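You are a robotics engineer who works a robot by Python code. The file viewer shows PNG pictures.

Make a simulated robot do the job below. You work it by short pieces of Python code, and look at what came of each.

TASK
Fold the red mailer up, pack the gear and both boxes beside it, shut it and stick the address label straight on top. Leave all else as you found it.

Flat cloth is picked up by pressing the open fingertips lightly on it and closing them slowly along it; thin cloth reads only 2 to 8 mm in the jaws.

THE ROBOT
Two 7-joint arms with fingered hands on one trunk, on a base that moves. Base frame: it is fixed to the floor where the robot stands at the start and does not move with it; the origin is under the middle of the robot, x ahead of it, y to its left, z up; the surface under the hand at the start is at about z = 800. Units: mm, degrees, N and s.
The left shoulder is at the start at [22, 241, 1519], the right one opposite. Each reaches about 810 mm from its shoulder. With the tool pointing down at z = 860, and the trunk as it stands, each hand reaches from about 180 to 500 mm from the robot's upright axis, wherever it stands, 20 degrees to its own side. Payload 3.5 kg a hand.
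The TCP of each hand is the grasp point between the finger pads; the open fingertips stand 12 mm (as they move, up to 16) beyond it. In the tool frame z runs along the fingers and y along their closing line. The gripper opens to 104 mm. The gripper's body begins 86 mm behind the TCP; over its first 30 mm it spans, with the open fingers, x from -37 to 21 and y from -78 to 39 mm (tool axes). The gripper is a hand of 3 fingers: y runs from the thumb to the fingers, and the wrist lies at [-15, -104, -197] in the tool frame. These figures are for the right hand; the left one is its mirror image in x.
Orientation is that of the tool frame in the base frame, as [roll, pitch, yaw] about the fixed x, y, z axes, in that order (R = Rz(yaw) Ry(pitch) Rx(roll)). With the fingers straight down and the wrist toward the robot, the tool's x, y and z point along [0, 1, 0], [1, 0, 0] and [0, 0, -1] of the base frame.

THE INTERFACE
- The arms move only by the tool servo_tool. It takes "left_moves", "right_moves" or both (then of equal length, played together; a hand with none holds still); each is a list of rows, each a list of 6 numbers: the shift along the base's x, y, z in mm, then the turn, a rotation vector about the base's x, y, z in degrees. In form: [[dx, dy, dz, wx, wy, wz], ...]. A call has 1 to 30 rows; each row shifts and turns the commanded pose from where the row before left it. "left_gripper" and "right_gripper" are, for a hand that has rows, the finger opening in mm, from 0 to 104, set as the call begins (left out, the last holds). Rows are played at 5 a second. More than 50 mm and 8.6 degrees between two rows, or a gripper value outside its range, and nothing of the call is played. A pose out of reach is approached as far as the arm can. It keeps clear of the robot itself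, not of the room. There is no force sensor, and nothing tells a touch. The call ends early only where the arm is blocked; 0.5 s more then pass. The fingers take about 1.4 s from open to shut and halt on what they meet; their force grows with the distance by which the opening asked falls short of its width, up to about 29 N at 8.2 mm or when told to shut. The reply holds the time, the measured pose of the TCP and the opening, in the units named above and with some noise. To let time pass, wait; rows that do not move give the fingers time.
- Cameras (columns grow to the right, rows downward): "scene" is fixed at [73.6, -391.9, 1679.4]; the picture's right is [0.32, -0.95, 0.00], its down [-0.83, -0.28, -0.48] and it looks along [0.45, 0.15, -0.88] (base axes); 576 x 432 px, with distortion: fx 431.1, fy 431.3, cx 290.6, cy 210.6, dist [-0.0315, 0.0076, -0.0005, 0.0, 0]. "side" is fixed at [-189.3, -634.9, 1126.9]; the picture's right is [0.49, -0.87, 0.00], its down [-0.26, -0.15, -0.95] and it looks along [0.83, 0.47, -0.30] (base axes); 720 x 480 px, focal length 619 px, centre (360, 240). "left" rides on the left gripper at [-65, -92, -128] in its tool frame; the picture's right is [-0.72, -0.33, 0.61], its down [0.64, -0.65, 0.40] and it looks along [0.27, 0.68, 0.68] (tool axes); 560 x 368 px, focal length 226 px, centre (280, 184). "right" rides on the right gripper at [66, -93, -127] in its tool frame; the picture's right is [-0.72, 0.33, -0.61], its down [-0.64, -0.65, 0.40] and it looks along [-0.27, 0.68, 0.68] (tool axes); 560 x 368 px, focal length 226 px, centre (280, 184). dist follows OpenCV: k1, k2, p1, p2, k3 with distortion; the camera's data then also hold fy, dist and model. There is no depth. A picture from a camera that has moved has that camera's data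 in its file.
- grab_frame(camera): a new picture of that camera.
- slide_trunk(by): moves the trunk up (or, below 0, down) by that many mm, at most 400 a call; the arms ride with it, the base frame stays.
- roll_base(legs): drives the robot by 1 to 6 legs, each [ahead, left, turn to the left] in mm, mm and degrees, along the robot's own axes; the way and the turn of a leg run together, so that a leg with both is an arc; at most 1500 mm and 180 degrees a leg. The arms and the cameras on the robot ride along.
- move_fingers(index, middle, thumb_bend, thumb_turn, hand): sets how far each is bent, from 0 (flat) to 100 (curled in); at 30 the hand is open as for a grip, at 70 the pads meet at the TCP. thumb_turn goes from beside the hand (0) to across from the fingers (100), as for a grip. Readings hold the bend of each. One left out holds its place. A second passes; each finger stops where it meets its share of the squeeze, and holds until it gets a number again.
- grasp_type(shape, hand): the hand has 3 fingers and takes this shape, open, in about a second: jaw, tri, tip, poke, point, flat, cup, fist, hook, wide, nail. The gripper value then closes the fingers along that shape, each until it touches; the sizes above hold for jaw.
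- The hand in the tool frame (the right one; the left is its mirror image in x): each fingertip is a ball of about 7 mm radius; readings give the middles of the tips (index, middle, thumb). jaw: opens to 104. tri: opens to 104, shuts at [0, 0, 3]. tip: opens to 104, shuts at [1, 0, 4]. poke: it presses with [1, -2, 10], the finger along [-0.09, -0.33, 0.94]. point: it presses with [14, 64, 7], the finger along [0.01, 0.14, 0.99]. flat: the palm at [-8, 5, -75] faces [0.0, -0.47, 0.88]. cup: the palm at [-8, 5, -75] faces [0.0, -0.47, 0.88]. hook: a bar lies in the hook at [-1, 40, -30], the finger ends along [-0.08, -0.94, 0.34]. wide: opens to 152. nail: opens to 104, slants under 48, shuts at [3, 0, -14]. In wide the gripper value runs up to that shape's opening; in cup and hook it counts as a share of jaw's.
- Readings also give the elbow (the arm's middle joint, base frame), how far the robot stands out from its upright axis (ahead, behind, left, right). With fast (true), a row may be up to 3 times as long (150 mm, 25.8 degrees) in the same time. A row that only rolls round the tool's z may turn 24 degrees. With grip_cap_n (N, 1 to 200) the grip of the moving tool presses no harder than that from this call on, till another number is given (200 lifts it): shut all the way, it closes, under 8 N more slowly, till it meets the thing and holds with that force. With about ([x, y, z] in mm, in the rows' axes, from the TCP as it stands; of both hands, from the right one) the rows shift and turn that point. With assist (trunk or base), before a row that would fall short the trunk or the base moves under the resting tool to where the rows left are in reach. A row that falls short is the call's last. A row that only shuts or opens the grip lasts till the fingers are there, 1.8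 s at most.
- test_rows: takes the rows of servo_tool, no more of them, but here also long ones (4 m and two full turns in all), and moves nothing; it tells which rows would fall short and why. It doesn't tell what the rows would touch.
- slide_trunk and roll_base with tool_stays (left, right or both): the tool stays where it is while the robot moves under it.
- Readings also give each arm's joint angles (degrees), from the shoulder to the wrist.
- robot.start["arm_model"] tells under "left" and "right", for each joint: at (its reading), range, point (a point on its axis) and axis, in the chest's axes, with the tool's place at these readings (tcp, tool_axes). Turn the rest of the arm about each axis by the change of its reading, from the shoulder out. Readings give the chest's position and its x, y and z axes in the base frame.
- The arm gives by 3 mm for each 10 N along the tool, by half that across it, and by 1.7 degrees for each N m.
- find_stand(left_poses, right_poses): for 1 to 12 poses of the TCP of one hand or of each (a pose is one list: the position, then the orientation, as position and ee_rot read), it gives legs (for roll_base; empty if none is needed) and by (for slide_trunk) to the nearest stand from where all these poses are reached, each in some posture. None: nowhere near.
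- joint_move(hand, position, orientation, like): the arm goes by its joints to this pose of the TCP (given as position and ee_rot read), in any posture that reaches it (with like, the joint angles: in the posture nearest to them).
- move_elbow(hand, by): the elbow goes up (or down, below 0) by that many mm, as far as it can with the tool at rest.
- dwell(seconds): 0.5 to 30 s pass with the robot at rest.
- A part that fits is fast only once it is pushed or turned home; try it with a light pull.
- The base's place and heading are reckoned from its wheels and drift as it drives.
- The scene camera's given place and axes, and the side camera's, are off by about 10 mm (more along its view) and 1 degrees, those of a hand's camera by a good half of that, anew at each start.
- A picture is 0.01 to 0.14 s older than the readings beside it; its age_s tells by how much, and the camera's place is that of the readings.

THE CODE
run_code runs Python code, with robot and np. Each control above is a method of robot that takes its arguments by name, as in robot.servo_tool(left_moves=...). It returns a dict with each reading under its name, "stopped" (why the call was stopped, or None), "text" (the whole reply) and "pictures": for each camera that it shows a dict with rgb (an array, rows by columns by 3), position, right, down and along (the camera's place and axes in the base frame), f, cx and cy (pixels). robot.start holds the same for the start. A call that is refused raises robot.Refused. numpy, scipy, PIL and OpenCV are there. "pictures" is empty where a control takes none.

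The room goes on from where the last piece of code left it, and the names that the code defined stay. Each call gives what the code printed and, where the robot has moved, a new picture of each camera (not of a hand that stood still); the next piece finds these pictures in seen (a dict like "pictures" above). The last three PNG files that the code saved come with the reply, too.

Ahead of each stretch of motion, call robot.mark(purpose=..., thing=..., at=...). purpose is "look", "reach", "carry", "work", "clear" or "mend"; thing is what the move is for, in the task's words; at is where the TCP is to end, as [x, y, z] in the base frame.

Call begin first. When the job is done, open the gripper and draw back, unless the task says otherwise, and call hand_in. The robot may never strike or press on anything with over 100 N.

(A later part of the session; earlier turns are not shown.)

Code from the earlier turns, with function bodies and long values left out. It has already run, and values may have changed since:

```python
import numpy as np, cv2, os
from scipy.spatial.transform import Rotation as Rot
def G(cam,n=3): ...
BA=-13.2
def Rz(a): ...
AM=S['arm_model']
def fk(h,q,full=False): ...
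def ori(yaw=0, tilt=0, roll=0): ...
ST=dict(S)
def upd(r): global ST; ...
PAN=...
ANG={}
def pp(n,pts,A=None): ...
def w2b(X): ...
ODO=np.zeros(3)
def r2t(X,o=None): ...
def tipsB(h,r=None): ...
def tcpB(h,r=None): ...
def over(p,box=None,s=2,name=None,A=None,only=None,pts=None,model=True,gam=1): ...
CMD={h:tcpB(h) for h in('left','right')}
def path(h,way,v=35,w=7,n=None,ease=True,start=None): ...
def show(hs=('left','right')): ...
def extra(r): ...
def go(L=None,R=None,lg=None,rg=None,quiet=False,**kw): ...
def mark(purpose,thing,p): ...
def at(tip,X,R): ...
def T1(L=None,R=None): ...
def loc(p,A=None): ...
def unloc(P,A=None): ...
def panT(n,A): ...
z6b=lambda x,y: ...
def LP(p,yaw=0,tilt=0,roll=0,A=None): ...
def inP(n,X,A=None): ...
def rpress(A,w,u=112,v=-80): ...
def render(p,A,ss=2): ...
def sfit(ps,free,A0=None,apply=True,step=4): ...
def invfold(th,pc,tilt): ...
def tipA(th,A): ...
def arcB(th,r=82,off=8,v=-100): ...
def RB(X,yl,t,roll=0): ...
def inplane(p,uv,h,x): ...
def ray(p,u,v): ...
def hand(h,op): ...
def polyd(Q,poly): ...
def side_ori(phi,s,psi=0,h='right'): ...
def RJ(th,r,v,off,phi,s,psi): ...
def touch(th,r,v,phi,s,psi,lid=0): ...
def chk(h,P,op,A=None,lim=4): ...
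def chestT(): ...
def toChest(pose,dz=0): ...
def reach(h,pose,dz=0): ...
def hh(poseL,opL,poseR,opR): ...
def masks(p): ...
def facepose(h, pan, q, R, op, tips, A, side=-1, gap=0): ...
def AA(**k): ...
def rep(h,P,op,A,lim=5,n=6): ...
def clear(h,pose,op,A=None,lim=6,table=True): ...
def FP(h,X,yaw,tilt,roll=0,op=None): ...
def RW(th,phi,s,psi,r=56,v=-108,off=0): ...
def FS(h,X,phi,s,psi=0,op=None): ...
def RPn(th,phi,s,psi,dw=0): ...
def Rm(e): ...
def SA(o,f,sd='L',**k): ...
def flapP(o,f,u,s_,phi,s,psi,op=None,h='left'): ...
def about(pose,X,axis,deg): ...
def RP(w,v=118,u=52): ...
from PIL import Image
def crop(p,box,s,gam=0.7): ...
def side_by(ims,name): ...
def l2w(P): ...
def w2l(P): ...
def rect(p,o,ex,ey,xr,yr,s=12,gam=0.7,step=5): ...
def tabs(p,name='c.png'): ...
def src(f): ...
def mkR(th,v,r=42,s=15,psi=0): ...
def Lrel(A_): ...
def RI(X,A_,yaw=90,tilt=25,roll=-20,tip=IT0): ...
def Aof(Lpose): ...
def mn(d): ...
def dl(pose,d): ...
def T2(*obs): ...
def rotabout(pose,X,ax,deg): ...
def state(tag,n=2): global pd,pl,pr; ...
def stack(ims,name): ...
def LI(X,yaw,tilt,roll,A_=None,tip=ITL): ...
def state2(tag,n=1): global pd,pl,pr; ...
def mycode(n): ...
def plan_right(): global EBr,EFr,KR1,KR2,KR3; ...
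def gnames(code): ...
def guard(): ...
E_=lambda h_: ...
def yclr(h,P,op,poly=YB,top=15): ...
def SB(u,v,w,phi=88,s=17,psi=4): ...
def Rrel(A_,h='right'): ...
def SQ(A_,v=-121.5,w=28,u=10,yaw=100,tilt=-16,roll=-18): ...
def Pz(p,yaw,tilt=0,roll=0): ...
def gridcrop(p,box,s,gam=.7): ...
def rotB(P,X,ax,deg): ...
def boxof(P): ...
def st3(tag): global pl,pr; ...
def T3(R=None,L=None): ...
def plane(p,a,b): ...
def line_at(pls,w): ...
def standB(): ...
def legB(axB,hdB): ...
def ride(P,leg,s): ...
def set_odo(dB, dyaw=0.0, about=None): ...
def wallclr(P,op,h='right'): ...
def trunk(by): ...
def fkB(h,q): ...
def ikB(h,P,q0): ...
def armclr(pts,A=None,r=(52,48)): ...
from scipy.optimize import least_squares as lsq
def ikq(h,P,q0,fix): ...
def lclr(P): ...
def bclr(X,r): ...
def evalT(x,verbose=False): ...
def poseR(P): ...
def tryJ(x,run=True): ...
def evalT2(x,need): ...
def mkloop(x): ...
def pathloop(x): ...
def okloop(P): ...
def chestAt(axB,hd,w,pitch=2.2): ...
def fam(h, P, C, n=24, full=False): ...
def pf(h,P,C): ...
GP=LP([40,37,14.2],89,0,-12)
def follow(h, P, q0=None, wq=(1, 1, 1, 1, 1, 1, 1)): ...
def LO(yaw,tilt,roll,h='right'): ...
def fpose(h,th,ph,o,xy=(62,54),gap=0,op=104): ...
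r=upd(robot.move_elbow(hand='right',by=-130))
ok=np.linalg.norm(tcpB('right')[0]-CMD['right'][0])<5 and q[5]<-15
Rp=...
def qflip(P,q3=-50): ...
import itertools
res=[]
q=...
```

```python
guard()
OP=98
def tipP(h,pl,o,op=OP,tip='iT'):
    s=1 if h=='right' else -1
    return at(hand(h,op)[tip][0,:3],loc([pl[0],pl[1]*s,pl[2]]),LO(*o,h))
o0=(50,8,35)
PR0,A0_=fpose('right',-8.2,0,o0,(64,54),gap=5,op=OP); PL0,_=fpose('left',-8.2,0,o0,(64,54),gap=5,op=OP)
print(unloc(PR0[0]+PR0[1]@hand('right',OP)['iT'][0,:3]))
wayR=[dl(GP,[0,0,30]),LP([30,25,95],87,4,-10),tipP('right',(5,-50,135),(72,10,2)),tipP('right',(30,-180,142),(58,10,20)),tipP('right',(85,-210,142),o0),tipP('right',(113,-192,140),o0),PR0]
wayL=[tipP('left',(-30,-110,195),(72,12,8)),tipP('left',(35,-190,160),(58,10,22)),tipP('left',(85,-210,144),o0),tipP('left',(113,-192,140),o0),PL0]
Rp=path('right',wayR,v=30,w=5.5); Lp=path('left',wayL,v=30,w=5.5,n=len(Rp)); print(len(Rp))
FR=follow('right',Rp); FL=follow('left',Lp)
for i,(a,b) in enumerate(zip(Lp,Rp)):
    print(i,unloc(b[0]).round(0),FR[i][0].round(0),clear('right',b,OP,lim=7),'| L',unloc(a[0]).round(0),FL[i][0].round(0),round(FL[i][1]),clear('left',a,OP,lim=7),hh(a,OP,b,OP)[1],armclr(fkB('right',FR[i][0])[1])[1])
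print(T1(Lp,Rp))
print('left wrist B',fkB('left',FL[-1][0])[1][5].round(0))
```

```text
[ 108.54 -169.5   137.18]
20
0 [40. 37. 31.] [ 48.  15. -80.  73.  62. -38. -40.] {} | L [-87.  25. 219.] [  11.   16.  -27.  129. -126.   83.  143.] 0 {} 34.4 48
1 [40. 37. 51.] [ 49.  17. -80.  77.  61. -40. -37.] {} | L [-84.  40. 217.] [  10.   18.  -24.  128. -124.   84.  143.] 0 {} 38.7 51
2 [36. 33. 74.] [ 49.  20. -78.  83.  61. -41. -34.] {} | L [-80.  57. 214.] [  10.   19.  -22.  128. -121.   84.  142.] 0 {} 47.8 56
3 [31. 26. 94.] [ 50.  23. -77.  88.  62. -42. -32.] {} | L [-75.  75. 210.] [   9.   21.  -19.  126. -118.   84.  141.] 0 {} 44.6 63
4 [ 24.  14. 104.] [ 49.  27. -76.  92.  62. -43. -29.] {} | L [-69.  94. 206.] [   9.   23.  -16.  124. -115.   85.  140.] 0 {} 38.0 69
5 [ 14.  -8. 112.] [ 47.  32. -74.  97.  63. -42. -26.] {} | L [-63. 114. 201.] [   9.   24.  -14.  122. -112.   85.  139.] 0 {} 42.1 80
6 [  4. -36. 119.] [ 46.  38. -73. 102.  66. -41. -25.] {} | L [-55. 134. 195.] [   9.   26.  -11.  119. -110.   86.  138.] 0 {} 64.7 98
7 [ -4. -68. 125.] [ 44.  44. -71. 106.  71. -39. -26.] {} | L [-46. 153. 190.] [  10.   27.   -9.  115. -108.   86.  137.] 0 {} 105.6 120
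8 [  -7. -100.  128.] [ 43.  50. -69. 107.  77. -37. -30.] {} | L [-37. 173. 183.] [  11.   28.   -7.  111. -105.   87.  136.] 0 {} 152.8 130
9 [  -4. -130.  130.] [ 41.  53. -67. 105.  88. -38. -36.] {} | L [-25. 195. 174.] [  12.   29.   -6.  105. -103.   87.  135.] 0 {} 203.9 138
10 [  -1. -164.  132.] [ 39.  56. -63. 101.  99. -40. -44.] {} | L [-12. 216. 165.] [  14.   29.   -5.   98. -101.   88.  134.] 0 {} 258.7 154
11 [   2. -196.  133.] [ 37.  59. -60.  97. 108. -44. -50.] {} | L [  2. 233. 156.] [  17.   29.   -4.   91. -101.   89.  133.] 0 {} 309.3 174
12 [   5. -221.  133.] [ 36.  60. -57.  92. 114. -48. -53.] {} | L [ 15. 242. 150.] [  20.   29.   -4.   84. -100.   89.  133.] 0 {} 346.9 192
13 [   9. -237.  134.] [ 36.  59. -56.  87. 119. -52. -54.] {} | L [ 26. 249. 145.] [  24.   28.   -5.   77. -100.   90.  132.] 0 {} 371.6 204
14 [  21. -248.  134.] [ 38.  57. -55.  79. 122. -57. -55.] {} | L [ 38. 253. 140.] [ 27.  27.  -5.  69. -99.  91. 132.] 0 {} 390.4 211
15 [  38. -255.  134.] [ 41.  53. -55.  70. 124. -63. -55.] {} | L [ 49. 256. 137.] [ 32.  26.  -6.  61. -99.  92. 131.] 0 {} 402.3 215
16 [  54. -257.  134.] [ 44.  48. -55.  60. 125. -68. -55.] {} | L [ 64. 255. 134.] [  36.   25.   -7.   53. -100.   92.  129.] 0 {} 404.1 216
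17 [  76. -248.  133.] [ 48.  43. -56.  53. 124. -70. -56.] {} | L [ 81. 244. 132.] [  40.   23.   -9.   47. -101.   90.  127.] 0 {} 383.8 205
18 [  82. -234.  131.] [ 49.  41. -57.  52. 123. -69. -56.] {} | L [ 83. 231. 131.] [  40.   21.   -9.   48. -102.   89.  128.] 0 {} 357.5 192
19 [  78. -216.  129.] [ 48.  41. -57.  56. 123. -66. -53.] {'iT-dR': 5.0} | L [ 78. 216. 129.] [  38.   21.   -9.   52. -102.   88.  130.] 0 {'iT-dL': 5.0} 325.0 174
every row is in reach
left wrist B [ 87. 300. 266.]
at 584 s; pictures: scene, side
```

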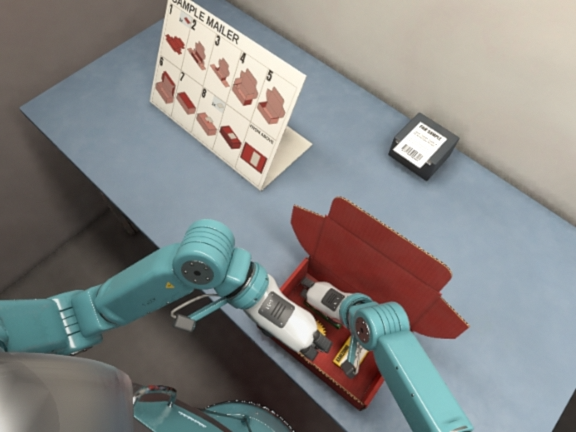

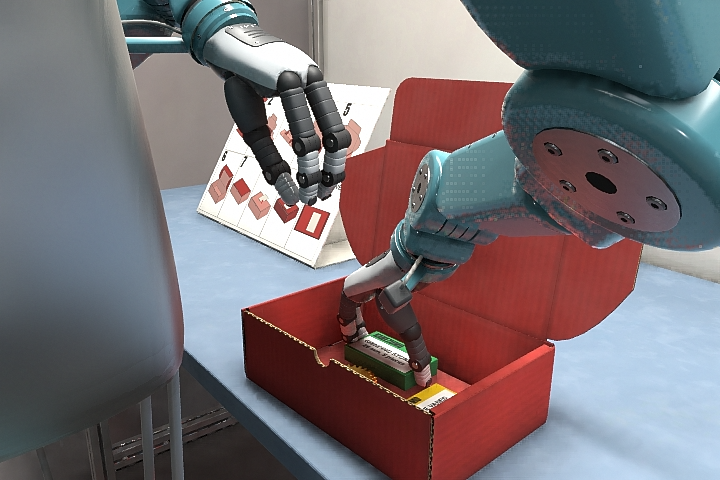

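```python
guard()
mark('clear','green box',GP[0])
go(R=[CMD['right']],rg=OP,grip_cap_n=200,quiet=True); print(ST['right_opening'])
mark('reach','dust flaps of the mailer',PR0[0])
go(Lp,Rp,lg=OP)
pr=G('right'); pl=G('left'); pd=G('side'); ps=G('scene')
over(ps,(220,160,560,432),s=3,name='a.png'); side_by([Image.fromarray(over(pl,s=1.5)),Image.fromarray(over(pr,s=1.5))],'b.png'); over(pd,s=1.5,name='c.png')
```

```text
96.9
left tcp [ 54.2  126.49 127.6 ] ytr [-55.3    8.05 -34.99] err [-1.38  0.33 -1.24] 0.2 open 94.5 q [38.2, 21.6, -12.1, 51.5, -99.5, 87.0, 129.9]
   tips [[80.2, 77.3, 136.0], [91.1, 85.5, 125.9], [21.2, 171.8, 117.6]] tool [[-5.8, 55.9, 3.3], [11.1, 53.9, 3.6], [0.1, -56.9, 2.4]] [32.0, 33.0, 33.0, 98.0]
right tcp [  15.2  -305.71  129.8 ] ytr [45.2   8.05 34.99] err [-1.91 -0.83  0.96] 0.3 open 96.9 q [48.0, 41.7, -58.3, 55.8, 123.7, -66.2, -53.7]
   tips [[48.8, -262.2, 138.1], [59.9, -271.0, 127.7], [-25.0, -344.5, 120.0]] tool [[5.9, 55.2, 3.4], [-11.6, 55.3, 4.0], [-0.1, -56.7, 2.2]] [32.0, 33.0, 34.0, 98.0]
chest [-417.2   -44.75  527.1 ] pitch 2.8 t 589.7
at 590 s; pictures: scene, right, left, side, a.png, b.png, c.png
```

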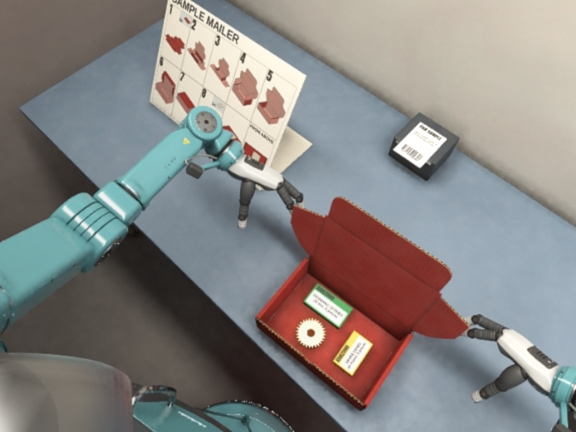

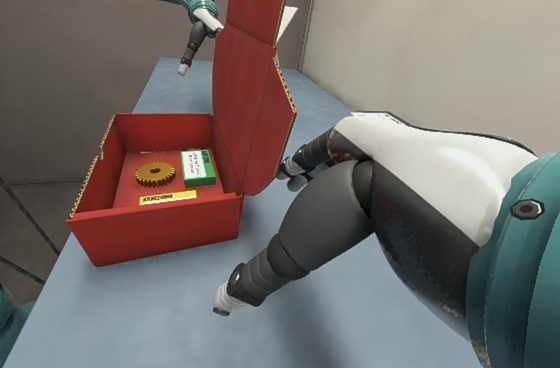

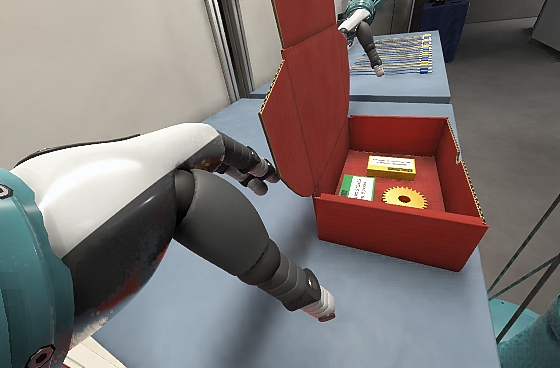

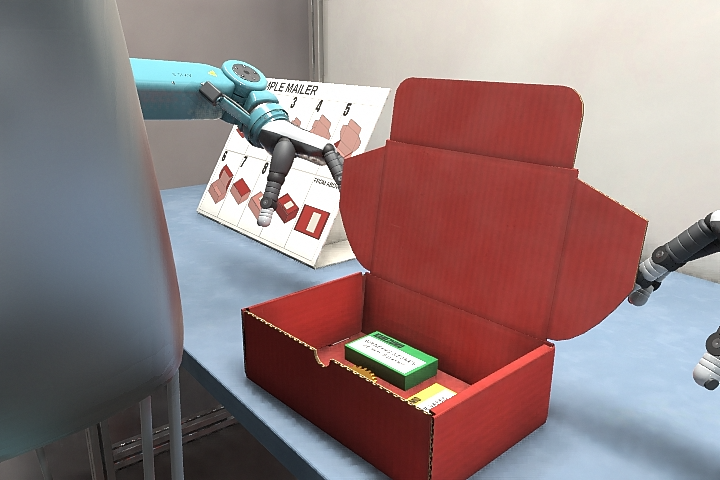

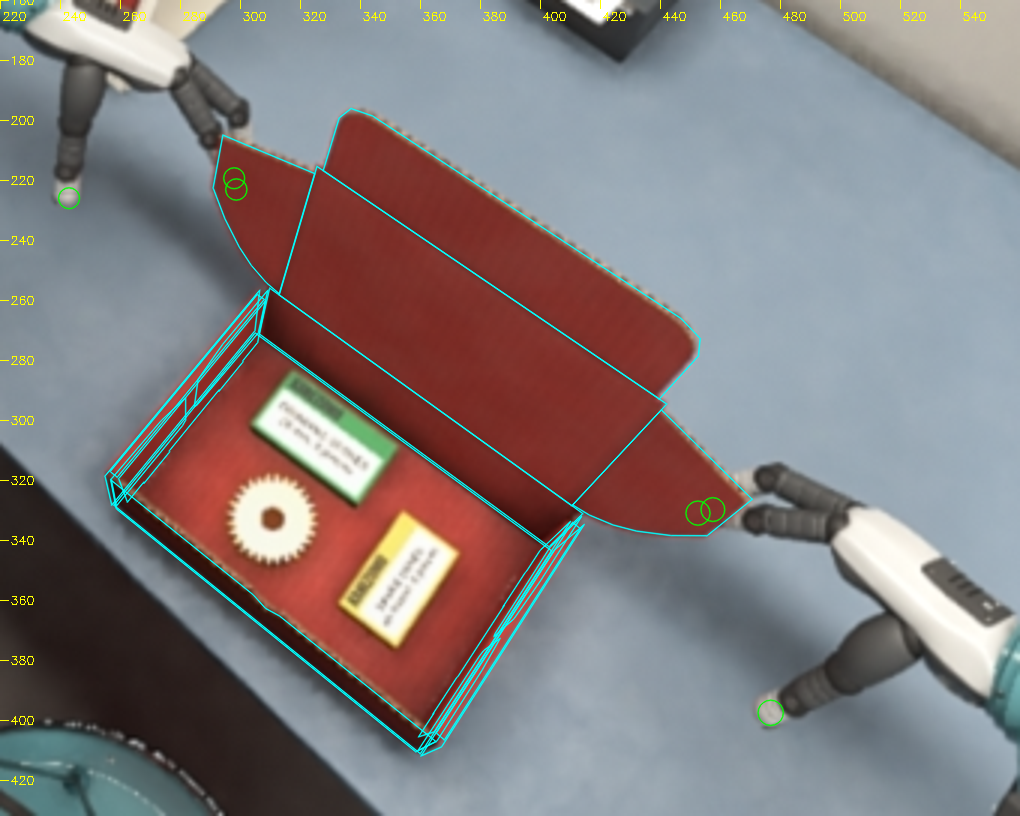

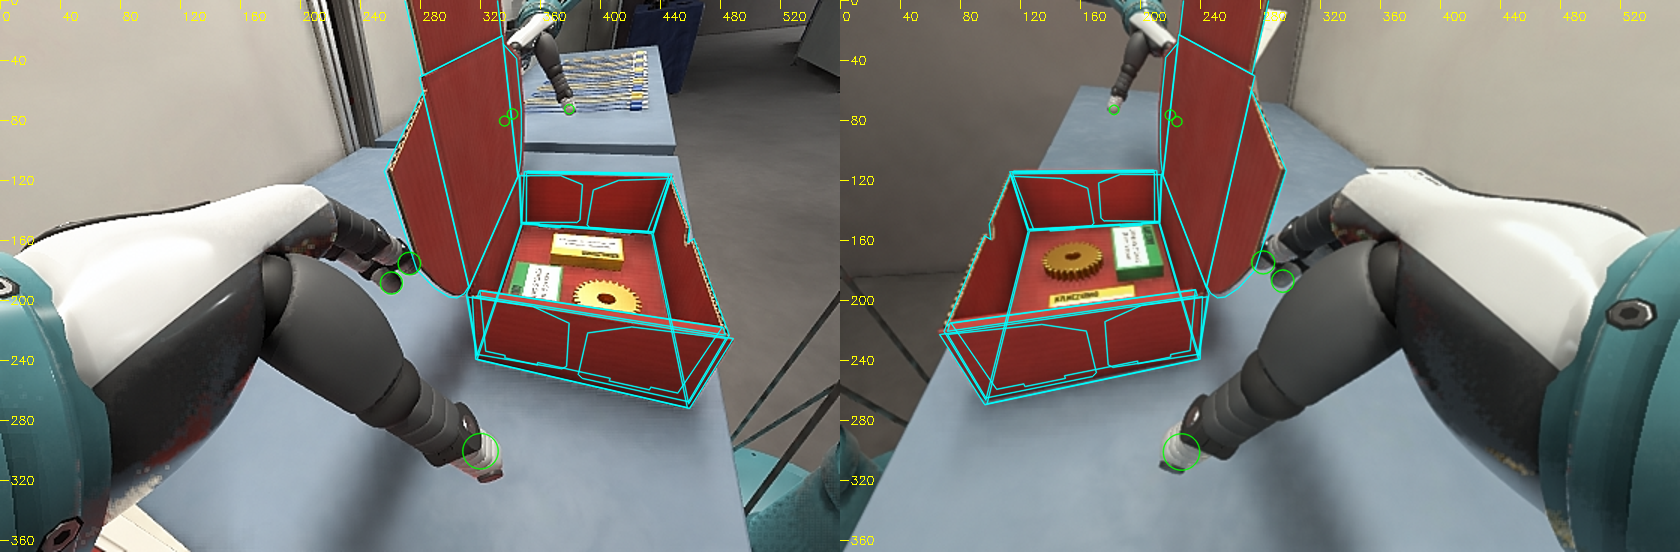

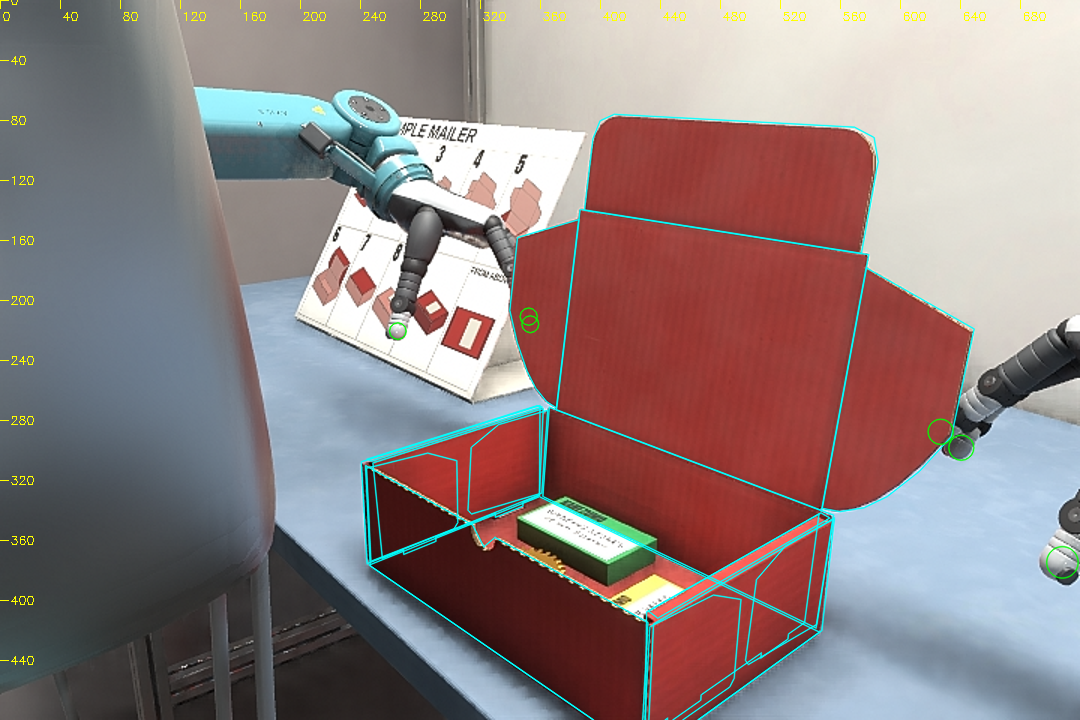

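```python
guard()
def both(st,xy=(64,54)):
    L=[];R=[]
    for th,ph,o,*k in st:
        xy_=k[0] if k else xy
        R.append(fpose('right',th,ph,o,xy_,op=OP)[0]); L.append(fpose('left',th,ph,o,xy_,op=OP)[0])
    return L,R
wL,wR=both([(-8.2,0,o0),(1,11,(51,10,33)),(9,28,(53,14,29))])
Rp=path('right',wR,v=9,w=3); Lp=path('left',wL,v=9,w=3,n=len(Rp)); print(len(Rp))
mark('work','dust flaps of the mailer',wR[-1][0])
go(Lp,Rp,quiet=True)
def look4(free,A0=None,n='a.png'):
    global pr,pl,pd,ps
    pr=G('right'); pl=G('left'); pd=G('side'); ps=G('scene')
    if A0: ANG.update(A0)
    if free: sfit([ps,pd,pl,pr],free)
    over(ps,(220,160,520,432),s=3,name='a.png'); side_by([Image.fromarray(over(pl,(180,0,560,300),s=2.2)),Image.fromarray(over(pr,(0,0,380,300),s=2.2))],'b.png'); over(pd,(200,60,700,480),s=2,name='c.png')
    print('theta',round(ANG['lid']+ANG['B']-90,1))
def onflap():
    for h,n in(('left','dL'),('right','dR')):
        R_,t_=panT(n,ANG); q=(tipsB(h)[0]-t_)@R_; print(h,'index on flap x,y,n',(q[0]-155).round(1),(abs(q[1])-115.5).round(1),q[2].round(1),'local',unloc(tipsB(h)[0]).round(1),'err',(tcpB(h)[0]-CMD[h][0]).round(1))
look4(['lid','dR','dL','B','du'],dict(lid=14,dR=28,dL=28)); onflap()
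```

```text
7
{'lid': 15.2, 'dR': 11.5, 'dL': 46.4, 'B': 80.4, 'du': -65.1} cost 13915 -> 3237
theta 5.6
left index on flap x,y,n 63.0 41.5 -33.0 local [ 79.7 168.7 137. ] err [-2.  -1.5  0.1]
right index on flap x,y,n 61.7 49.0 -4.1 local [  81.6 -164.5  135.9] err [-0.   0.1  0.1]
at 592 s; pictures: scene, right, left, side, a.png, b.png, c.png
```

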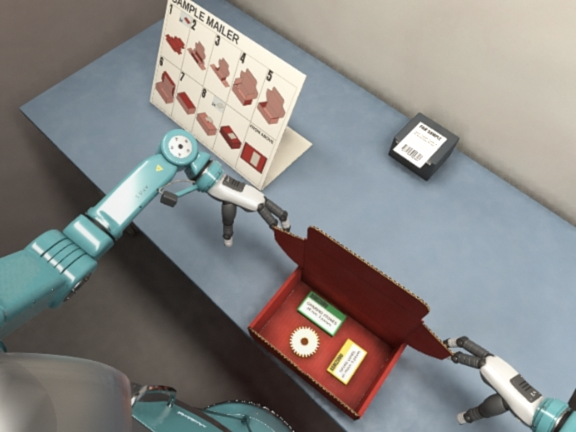

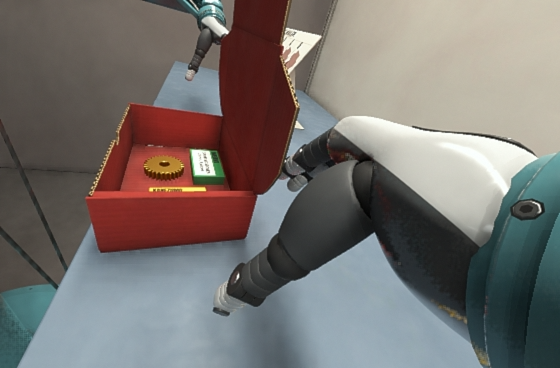

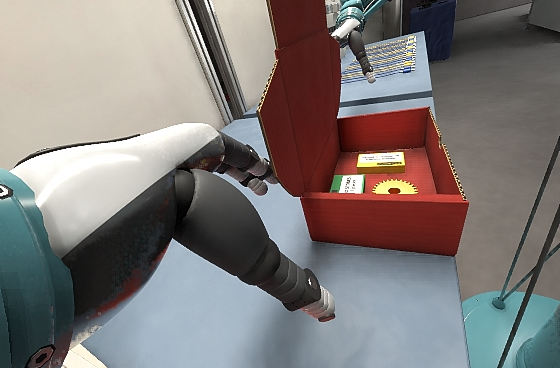

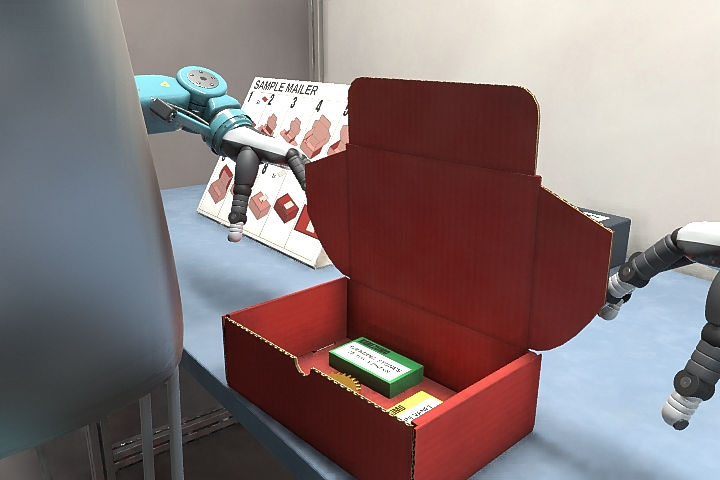

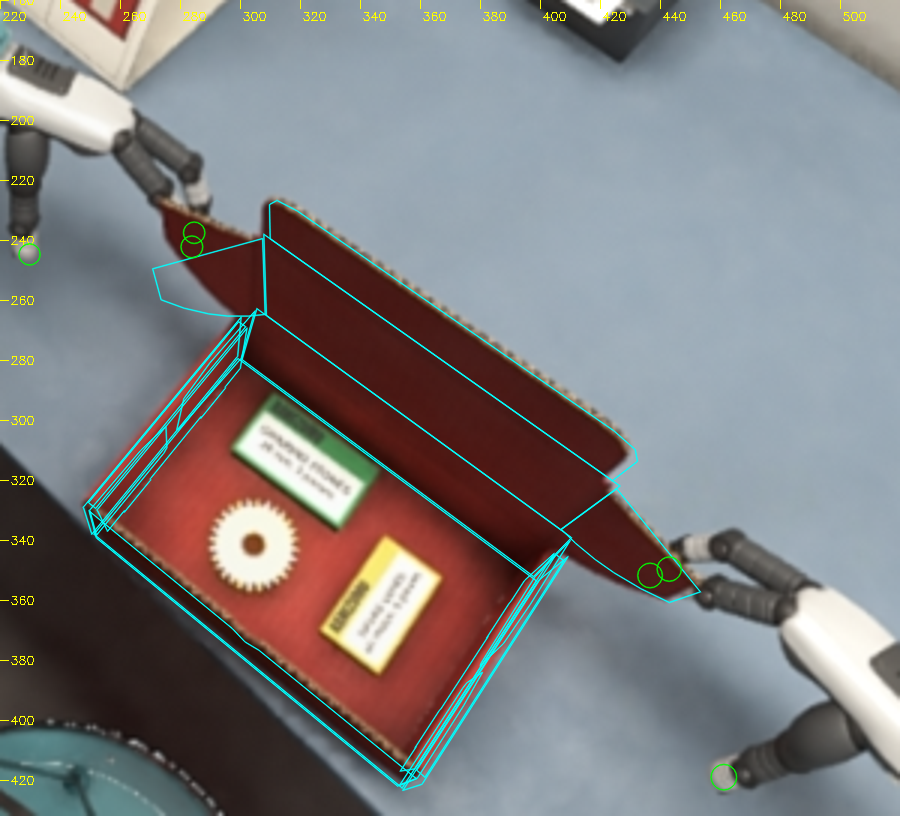

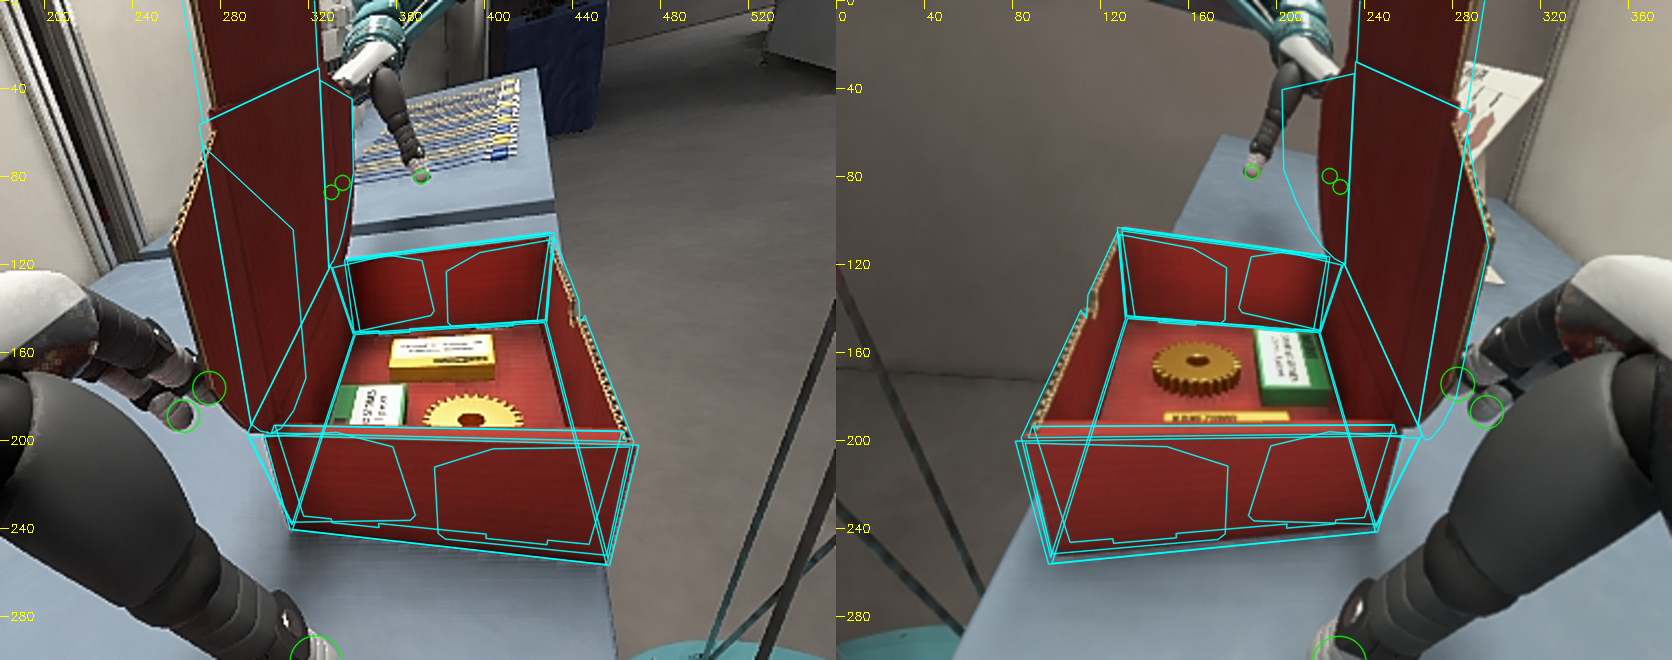

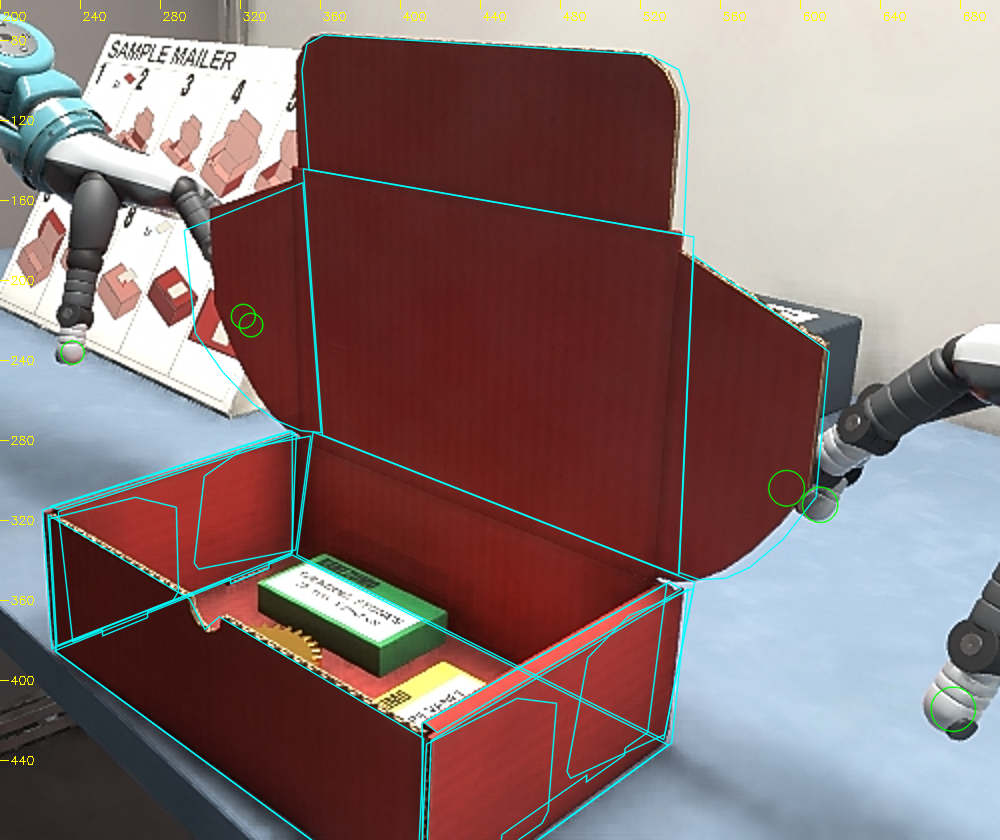

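```python
guard()
ANG.update(du=-64,dv=-80.5,B=86,lid=10,dR=4,dL=4)
sfit([ps,pd,pl,pr],['du','dv','yaw','B','lid','dR','dL','tuck'],step=3)
sfit([ps,pd,pl,pr],['du','dv','yaw','B','lid','dR','dL','tuck','F'],step=2)
look4(None); onflap()
```

```text
{'du': -65.2, 'dv': -80.7, 'yaw': -4.6, 'B': 85.9, 'lid': 8.5, 'dR': 7.7, 'dL': 8.0, 'tuck': -2.3} cost 2741 -> 1531
{'du': -64.8, 'dv': -80.9, 'yaw': -4.6, 'B': 86.1, 'lid': 8.3, 'dR': 8.8, 'dL': 8.3, 'tuck': -2.1, 'F': 90.9} cost 1539 -> 1462
theta 4.4
left index on flap x,y,n 61.3 50.3 -7.2 local [ 81.1 166.5 137. ] err [-2.  -1.5  0.1]
right index on flap x,y,n 60.2 50.7 -6.5 local [  80.  -166.8  135.9] err [-0.   0.1  0.1]
at 592 s; pictures: a.png, b.png, c.png
```

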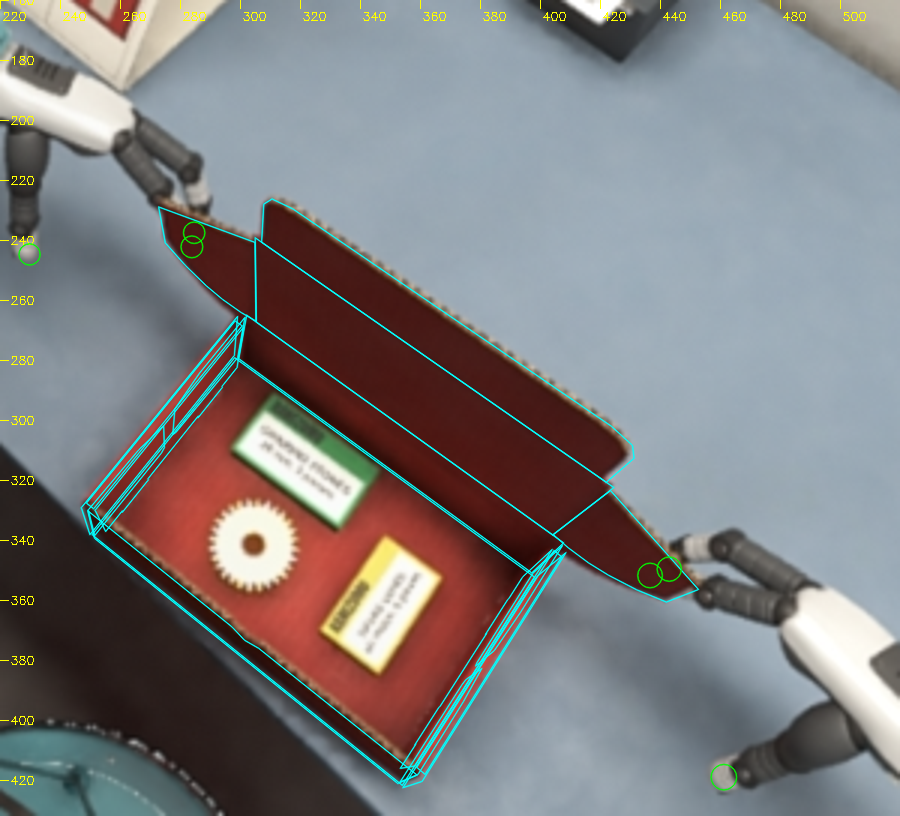

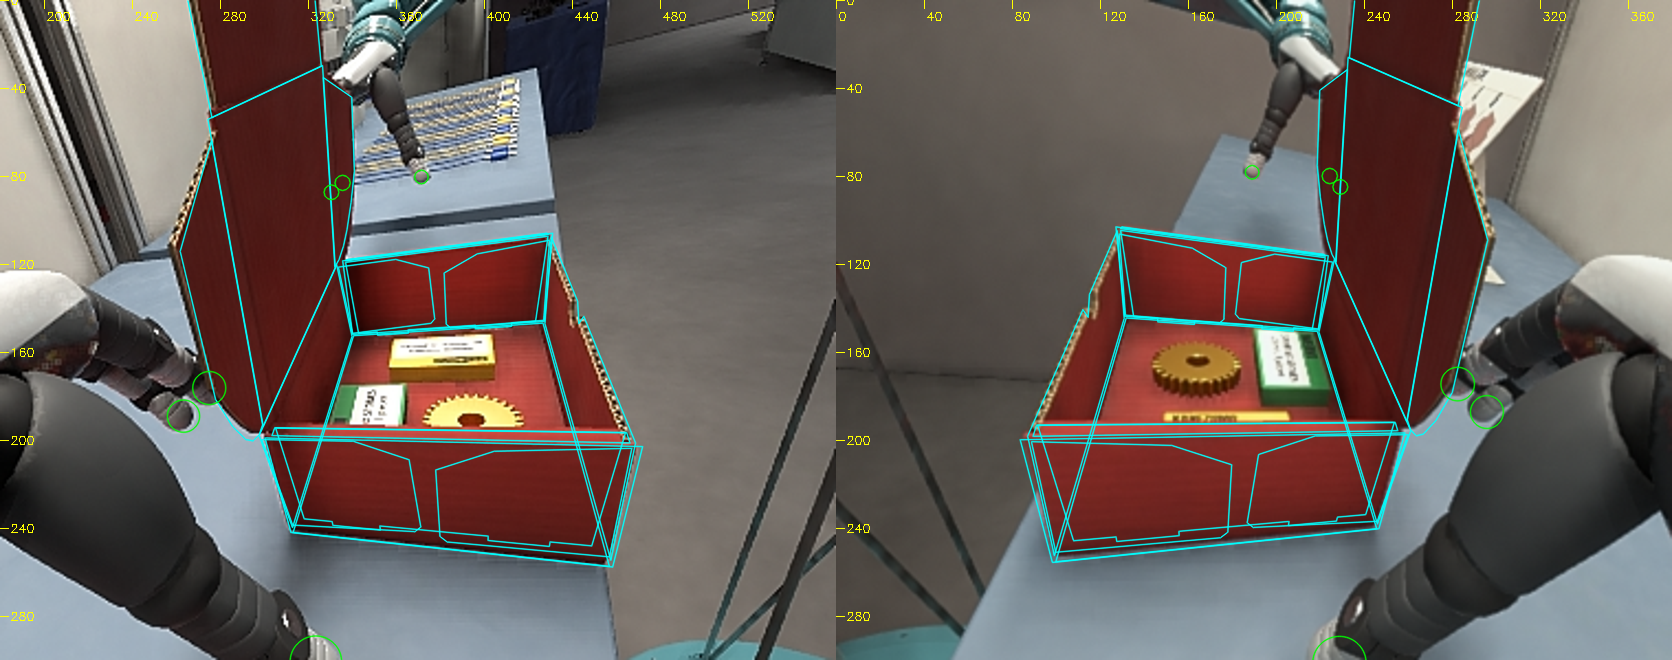

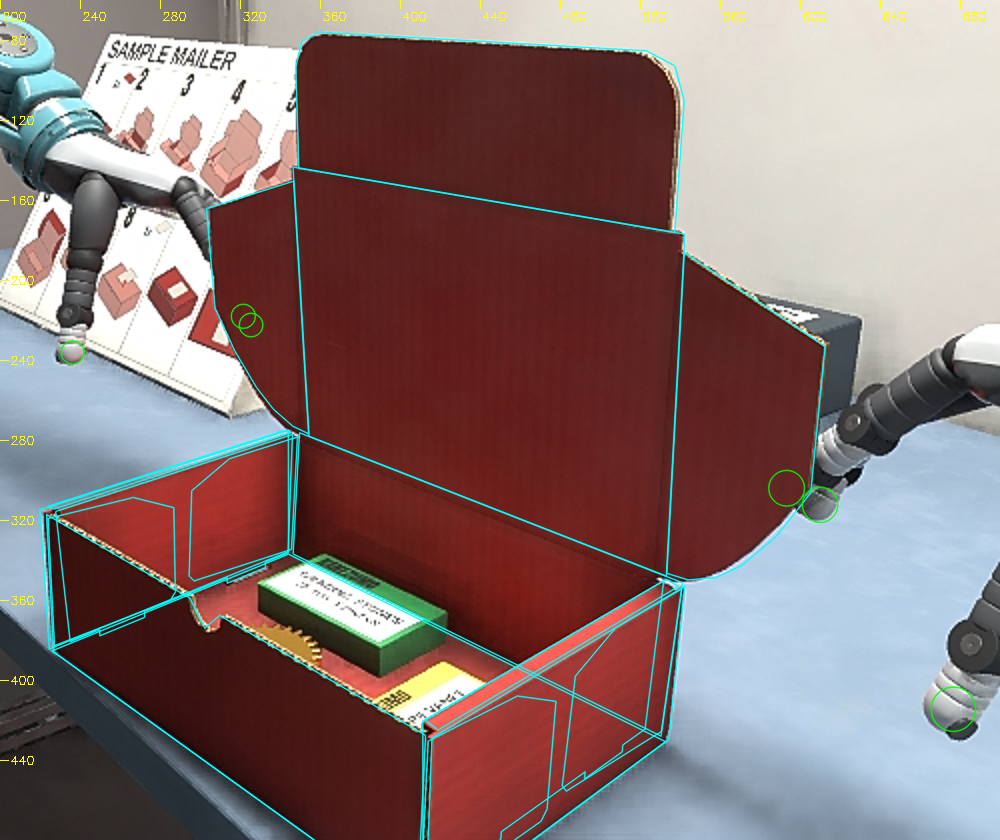

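```python
guard()
ANG.update(tuck=-1,dR=7.5,dL=7.5)
def AF(th,ph,**k): return AA(lid=th+90-ANG['B'],dR=ph,dL=ph,**k)
def fclr(h,P,A,op=OP):
    n='dR' if h=='right' else 'dL'; R_,t_=panT(n,A); S=hand(h,op); best=(1e9,None,None)
    for k in('i','iT','m','mT','t','tT'):
        X=P[0]+S[k][:,:3]@P[1].T; q=(X-t_)@R_; d=np.hypot(polyd(q[:,:2],PAN[n][3]),q[:,2])-1-S[k][:,3]
        j=d.argmin()
        if d[j]<best[0]: best=(d[j],k,j)
    return best
CL=np.array([7.5,60,-26.])   # middle link of the index, right hand
def epose(h,th,ph,o,xe=106,gap=0):
    s=1 if h=='right' else -1; A=AF(th,ph); R=LO(*o,h); n='dR' if h=='right' else 'dL'
    E=pp(n,[[155+xe,-s*181,0]],A)[0]; e=panT(n,A)[0][:,0]
    sh=R@np.array([-3*s*-1,-2,-30.]); sh=R@np.array([3*s,-2,-30.]); nn=np.cross(e,sh); nn/=np.linalg.norm(nn)
    inw=Rz(ANG['yaw'])@[0,s,0]
    if nn@inw<0: nn=-nn
    P=(E-nn*(8.75+1+gap)-R@(CL*[s,1,1]),R)
    for _ in range(6):
        d=fclr(h,P,A)[0]-gap
        if d<-.2: P=(P[0]+inw*d,R)
    return P,A,np.degrees(np.arctan2(nn@inw,-(nn@(Rz(ANG['yaw'])@[1,0,0]))))
for o in [(32,30,5),(35,32,0),(30,35,0),(38,28,10)]:
    print(o)
    for th,ph in [(-1,4),(4,10),(4,30),(4,60),(5,80),(8,97)]:
        P,A,b=epose('right',th,ph,o); PL,_,_=epose('left',th,ph,o); R_,t_=panT('dR',A); q=(P[0]+P[1]@hand('right',OP)['iT'][0,:3]-t_)@R_
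        c=clear('right',P,OP,A,lim=6); print('  ',th,ph,'beta',round(b),unloc(P[0]).round(0),'tip',(q-[155,-115.5,0]).round(0),c,round(reach('right',P)),qflip(PL,-12)[0].round(0))
```

```text
(32, 30, 5)
   -1 4 beta 60 [  58. -214.  129.] tip [ 79. -66. -14.] {'i-dR': 0.3} 391 [  -6.   35.  -12.  107. -111.   27.  144.]
   4 10 beta 56 [  43. -213.  128.] tip [ 78. -64. -13.] {'i-dR': 0.4, 'iT-dR': 5.2} 382 [  -9.   37.  -12.  110. -112.   26.  145.]
   4 30 beta 56 [  21. -206.  127.] tip [ 78. -60. -11.] {'i-dR': 0.5, 'iT-dR': 4.0} 368 [ -14.   37.  -12.  113. -115.   24.  147.]
   4 60 beta 56 [  -3. -183.  125.] tip [ 78. -56.  -8.] {'iT-dR': 0.5, 'i-dR': 0.9} 350 [ -18.   34.  -12.  117. -124.   24.  151.]
   5 80 beta 55 [ -13. -166.  123.] tip [ 78. -55.  -8.] {'iT-dR': 0.5, 'i-dR': 1.2} 343 [ -20.   30.  -12.  119. -128.   25.  151.]
   8 97 beta 52 [ -18. -150.  120.] tip [ 77. -53.  -8.] {'iT-dR': 0.6, 'i-dR': 1.3} 341 [ -21.   25.  -12.  119. -131.   27.  150.]
(35, 32, 0)
   -1 4 beta 65 [  61. -217.  128.] tip [ 79. -67. -16.] {'i-dR': 0.3} 393 [  -7.   35.  -12.  107. -109.   25.  137.]
   4 10 beta 62 [  46. -216.  127.] tip [ 78. -66. -14.] {'i-dR': 0.4} 383 [ -10.   36.  -12.  109. -110.   23.  138.]
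   4 30 beta 62 [  24. -209.  126.] tip [ 78. -61. -13.] {'i-dR': 0.5, 'iT-dR': 5.7} 370 [ -14.   37.  -12.  113. -114.   21.  140.]
   4 60 beta 62 [   0. -185.  124.] tip [ 78. -55.  -9.] {'i-dR': 0.6, 'iT-dR': 1.8} 353 [ -19.   33.  -12.  117. -122.   21.  145.]
   5 80 beta 61 [ -10. -167.  122.] tip [ 78. -54.  -8.] {'iT-dR': 0.6, 'i-dR': 0.9} 346 [ -20.   29.  -12.  118. -127.   23.  145.]
   8 97 beta 59 [ -15. -151.  119.] tip [ 78. -52.  -8.] {'iT-dR': 0.5, 'i-dR': 1.0} 344 [ -21.   24.  -12.  119. -129.   24.  143.]
(30, 35, 0)
   -1 4 beta 69 [  61. -214.  126.] tip [ 80. -68. -17.] {'i-dR': 0.2} 389 [ -10.   32.  -12.  108. -116.   19.  141.]
   4 10 beta 67 [  45. -213.  125.] tip [ 79. -66. -15.] {'i-dR': 0.3} 380 [ -13.   33.  -12.  110. -117.   17.  142.]
   4 30 beta 67 [  24. -205.  124.] tip [ 79. -61. -14.] {'i-dR': 0.5} 368 [ -17.   33.  -12.  113. -121.   15.  145.]
   4 60 beta 67 [  -1. -182.  122.] tip [ 79. -55. -10.] {'i-dR': 0.6, 'iT-dR': 2.8} 353 [ -22.   29.  -12.  117. -129.   16.  148.]
   5 80 beta 67 [ -10. -163.  120.] tip [ 79. -53.  -8.] {'iT-dR': 0.6, 'i-dR': 0.9} 347 [ -23.   24.  -12.  118. -132.   17.  146.]
   8 97 beta 65 [ -16. -147.  117.] tip [ 78. -51.  -8.] {'iT-dR': 0.6, 'i-dR': 1.2} 346 [ -24.   20.  -12.  118. -133.   19.  142.]
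(38, 28, 10)
   -1 4 beta 45 [  60. -215.  130.] tip [ 78. -62. -13.] {'i-dR': 0.4, 'iT-dR': 5.6} 416 [ -0.  37. -12. 100. -94.  38. 131.]
   4 10 beta 39 [  45. -213.  129.] tip [ 78. -60. -11.] {'i-dR': 0.5, 'iT-dR': 3.4} 405 [ -3.  38. -12. 103. -94.  36. 132.]
   4 30 beta 39 [  23. -206.  128.] tip [ 78. -57.  -8.] {'i-dR': 0.6, 'iT-dR': 1.0} 390 [ -8.  39. -12. 107. -96.  33. 133.]
   4 60 beta 39 [  -1. -188.  126.] tip [ 78. -57.  -8.] {'iT-dR': 0.5, 'i-dR': 1.7} 372 [ -12.   38.  -12.  112. -101.   32.  137.]
   5 80 beta 38 [ -11. -170.  125.] tip [ 78. -56.  -8.] {'iT-dR': 0.6, 'i-dR': 1.8} 363 [ -14.   35.  -12.  114. -107.   32.  139.]
   8 97 beta 33 [ -16. -154.  121.] tip [ 78. -54.  -8.] {'iT-dR': 0.6, 'i-dR': 1.6} 359 [ -15.   31.  -12.  115. -112.   34.  140.]
at 592 s; pictures: none, as the robot has not moved
```

```python
guard()
for o in [(38,35,-5),(45,35,-10),(42,42,-5),(35,38,0)]:
    print(o)
    for th,ph in [(-1,4),(5,10),(5,30),(5,60),(8,97)]:
        P,A,b=epose('right',th,ph,o); PL,_,_=epose('left',th,ph,o); R_,t_=panT('dR',A); q=(P[0]+P[1]@hand('right',OP)['iT'][0,:3]-t_)@R_
        c=clear('right',P,OP,A,lim=8); print('  ',th,ph,'beta',round(b),unloc(P[0]).round(0),'tip',(q-[155,-115.5,0]).round(0),c,round(reach('right',P)),qflip(PL,-12)[0].round(0))
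    xy=(q[0]-155,-q[1]-115.5)
    for th,o2 in [(25,(50,33,5)),(40,(58,32,8)),(47,(60,32,8))]:
        P,A=fpose('right',th,97,o2,xy,op=OP); print('  ',th,unloc(P[0]).round(0),clear('right',P,OP,A,lim=8),round(reach('right',P)))
```

```text
(38, 35, -5)
   -1 4 beta 69 [  65. -219.  127.] tip [ 80. -68. -17.] {'i-dR': 0.3} 398 [  -8.   34.  -12.  105. -102.   21.  125.]
   5 10 beta 66 [  48. -218.  126.] tip [ 79. -67. -15.] {'i-dR': 0.3, 'iT-dR': 7.8} 388 [ -11.   35.  -12.  108. -102.   19.  125.]
   5 30 beta 66 [  27. -211.  124.] tip [ 79. -61. -15.] {'i-dR': 0.5, 'iT-dR': 7.3} 376 [ -15.   35.  -12.  111. -105.   17.  126.]
   5 60 beta 66 [   2. -187.  122.] tip [ 79. -55. -11.] {'i-dR': 0.6, 'iT-dR': 3.3} 360 [ -20.   32.  -12.  115. -114.   17.  131.]
   8 97 beta 65 [ -11. -152.  117.] tip [ 78. -51.  -8.] {'iT-dR': 0.6, 'i-dR': 0.9} 351 [ -22.   23.  -12.  117. -122.   20.  131.]
   25 [ -21. -159.   97.] {'iT-dR': 0.0, 'i-dR': 0.9} 399
   40 [ -25. -163.   75.] {'iT-dR': 0.0, 'i-dR': 0.8, 'mT-dR': 6.6, 'm-dR': 7.4} 436
   47 [ -26. -163.   64.] {'iT-dR': -0.0, 'i-dR': 0.7, 'mT-sR': 3.1, 'mT-iR': 3.9, 'mT-oR': 4.1, 'iT-sR': 4.9, 'iT-iR': 5.2, 'mT-dR': 6.2, 'm-dR': 6.9} 448
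(45, 35, -10)
   -1 4 beta 69 [  70. -223.  127.] tip [ 80. -69. -18.] {'i-dR': 0.3} 406 [ -6.  35. -12. 103. -93.  23. 112.]
   5 10 beta 67 [  53. -222.  127.] tip [ 79. -67. -16.] {'i-dR': 0.3} 396 [-10.  36. -12. 106. -92.  21. 112.]
   5 30 beta 67 [  31. -215.  125.] tip [ 79. -61. -16.] {'i-dR': 0.5} 383 [-14.  37. -12. 109. -94.  19. 112.]
   5 60 beta 67 [   7. -191.  123.] tip [ 79. -54. -11.] {'i-dR': 0.6, 'iT-dR': 4.1} 366 [ -18.   33.  -12.  114. -103.   18.  117.]
   8 97 beta 65 [  -7. -156.  118.] tip [ 78. -50.  -8.] {'iT-dR': 0.6, 'i-dR': 0.7} 357 [ -20.   25.  -12.  116. -114.   21.  120.]
   25 [ -20. -159.   97.] {'iT-dR': -0.0, 'i-dR': 0.9} 398
   40 [ -25. -163.   76.] {'iT-dR': 0.0, 'i-dR': 0.8, 'mT-dR': 6.6, 'm-dR': 7.4} 436
   47 [ -26. -163.   65.] {'iT-dR': -0.0, 'i-dR': 0.7, 'mT-sR': 3.9, 'mT-iR': 4.7, 'mT-oR': 4.9, 'iT-sR': 5.6, 'iT-iR': 5.9, 'mT-dR': 6.2, 'm-dR': 6.9} 448
(42, 42, -5)
   -1 4 beta 63 [  74. -215.  123.] tip [ 82. -65. -20.] {'i-dR': 0.3} 429 [ -6.  32. -12.  97. -67.  24.  88.]
   5 10 beta 60 [  56. -214.  122.] tip [ 80. -63. -18.] {'i-dR': 0.4} 419 [ -9.  33. -12.  99. -64.  23.  86.]
   5 30 beta 60 [  35. -207.  120.] tip [ 80. -57. -16.] {'i-dR': 0.5} 407 [-13.  34. -12. 103. -63.  21.  83.]
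   5 60 beta 60 [  11. -183.  118.] tip [ 80. -50.  -9.] {'i-dR': 0.6, 'iT-dR': 1.8} 391 [-18.  31. -12. 107. -68.  19.  85.]
   8 97 beta 59 [  -3. -152.  114.] tip [ 80. -48.  -8.] {'iT-dR': 0.6, 'i-dR': 1.7} 383 [-20.  25. -12. 109. -79.  20.  89.]
   25 [ -19. -159.  100.] {'iT-dR': -0.0, 'i-dR': 0.9} 398
   40 [ -24. -163.   78.] {'iT-dR': 0.0, 'i-dR': 0.8, 'mT-dR': 6.6, 'm-dR': 7.4} 434
   47 [ -25. -164.   67.] {'iT-dR': -0.0, 'i-dR': 0.7, 'mT-dR': 6.2, 'mT-sR': 6.4, 'm-dR': 6.9, 'mT-iR': 7.1, 'mT-oR': 7.3} 446
(35, 38, 0)
   -1 4 beta 64 [  66. -214.  124.] tip [ 81. -66. -18.] {'i-dR': 0.3} 409 [ -8.  33. -12. 102. -88.  21. 113.]
   5 10 beta 61 [  49. -213.  124.] tip [ 79. -64. -16.] {'i-dR': 0.4} 400 [-11.  34. -12. 105. -86.  19. 112.]
   5 30 beta 61 [  27. -205.  122.] tip [ 79. -59. -14.] {'i-dR': 0.5, 'iT-dR': 6.7} 388 [-15.  34. -12. 108. -87.  17. 111.]
   5 60 beta 61 [   3. -182.  120.] tip [ 79. -53.  -9.] {'i-dR': 0.6, 'iT-dR': 1.4} 372 [-20.  31. -12. 112. -95.  16. 115.]
   8 97 beta 59 [ -11. -150.  115.] tip [ 79. -50.  -8.] {'iT-dR': 0.6, 'i-dR': 1.6} 364 [ -22.   23.  -12.  114. -105.   18.  118.]
   25 [ -20. -159.   98.] {'iT-dR': 0.0, 'i-dR': 0.9} 398
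   40 [ -25. -163.   76.] {'iT-dR': 0.0, 'i-dR': 0.8, 'mT-dR': 6.6, 'm-dR': 7.4} 435
   47 [ -26. -163.   65.] {'iT-dR': -0.0, 'i-dR': 0.7, 'mT-sR': 4.2, 'mT-iR': 5.0, 'mT-oR': 5.2, 'iT-sR': 5.9, 'mT-dR': 6.2, 'iT-iR': 6.2, 'm-dR': 6.9} 448
at 592 s; pictures: none, as the robot has not moved
```

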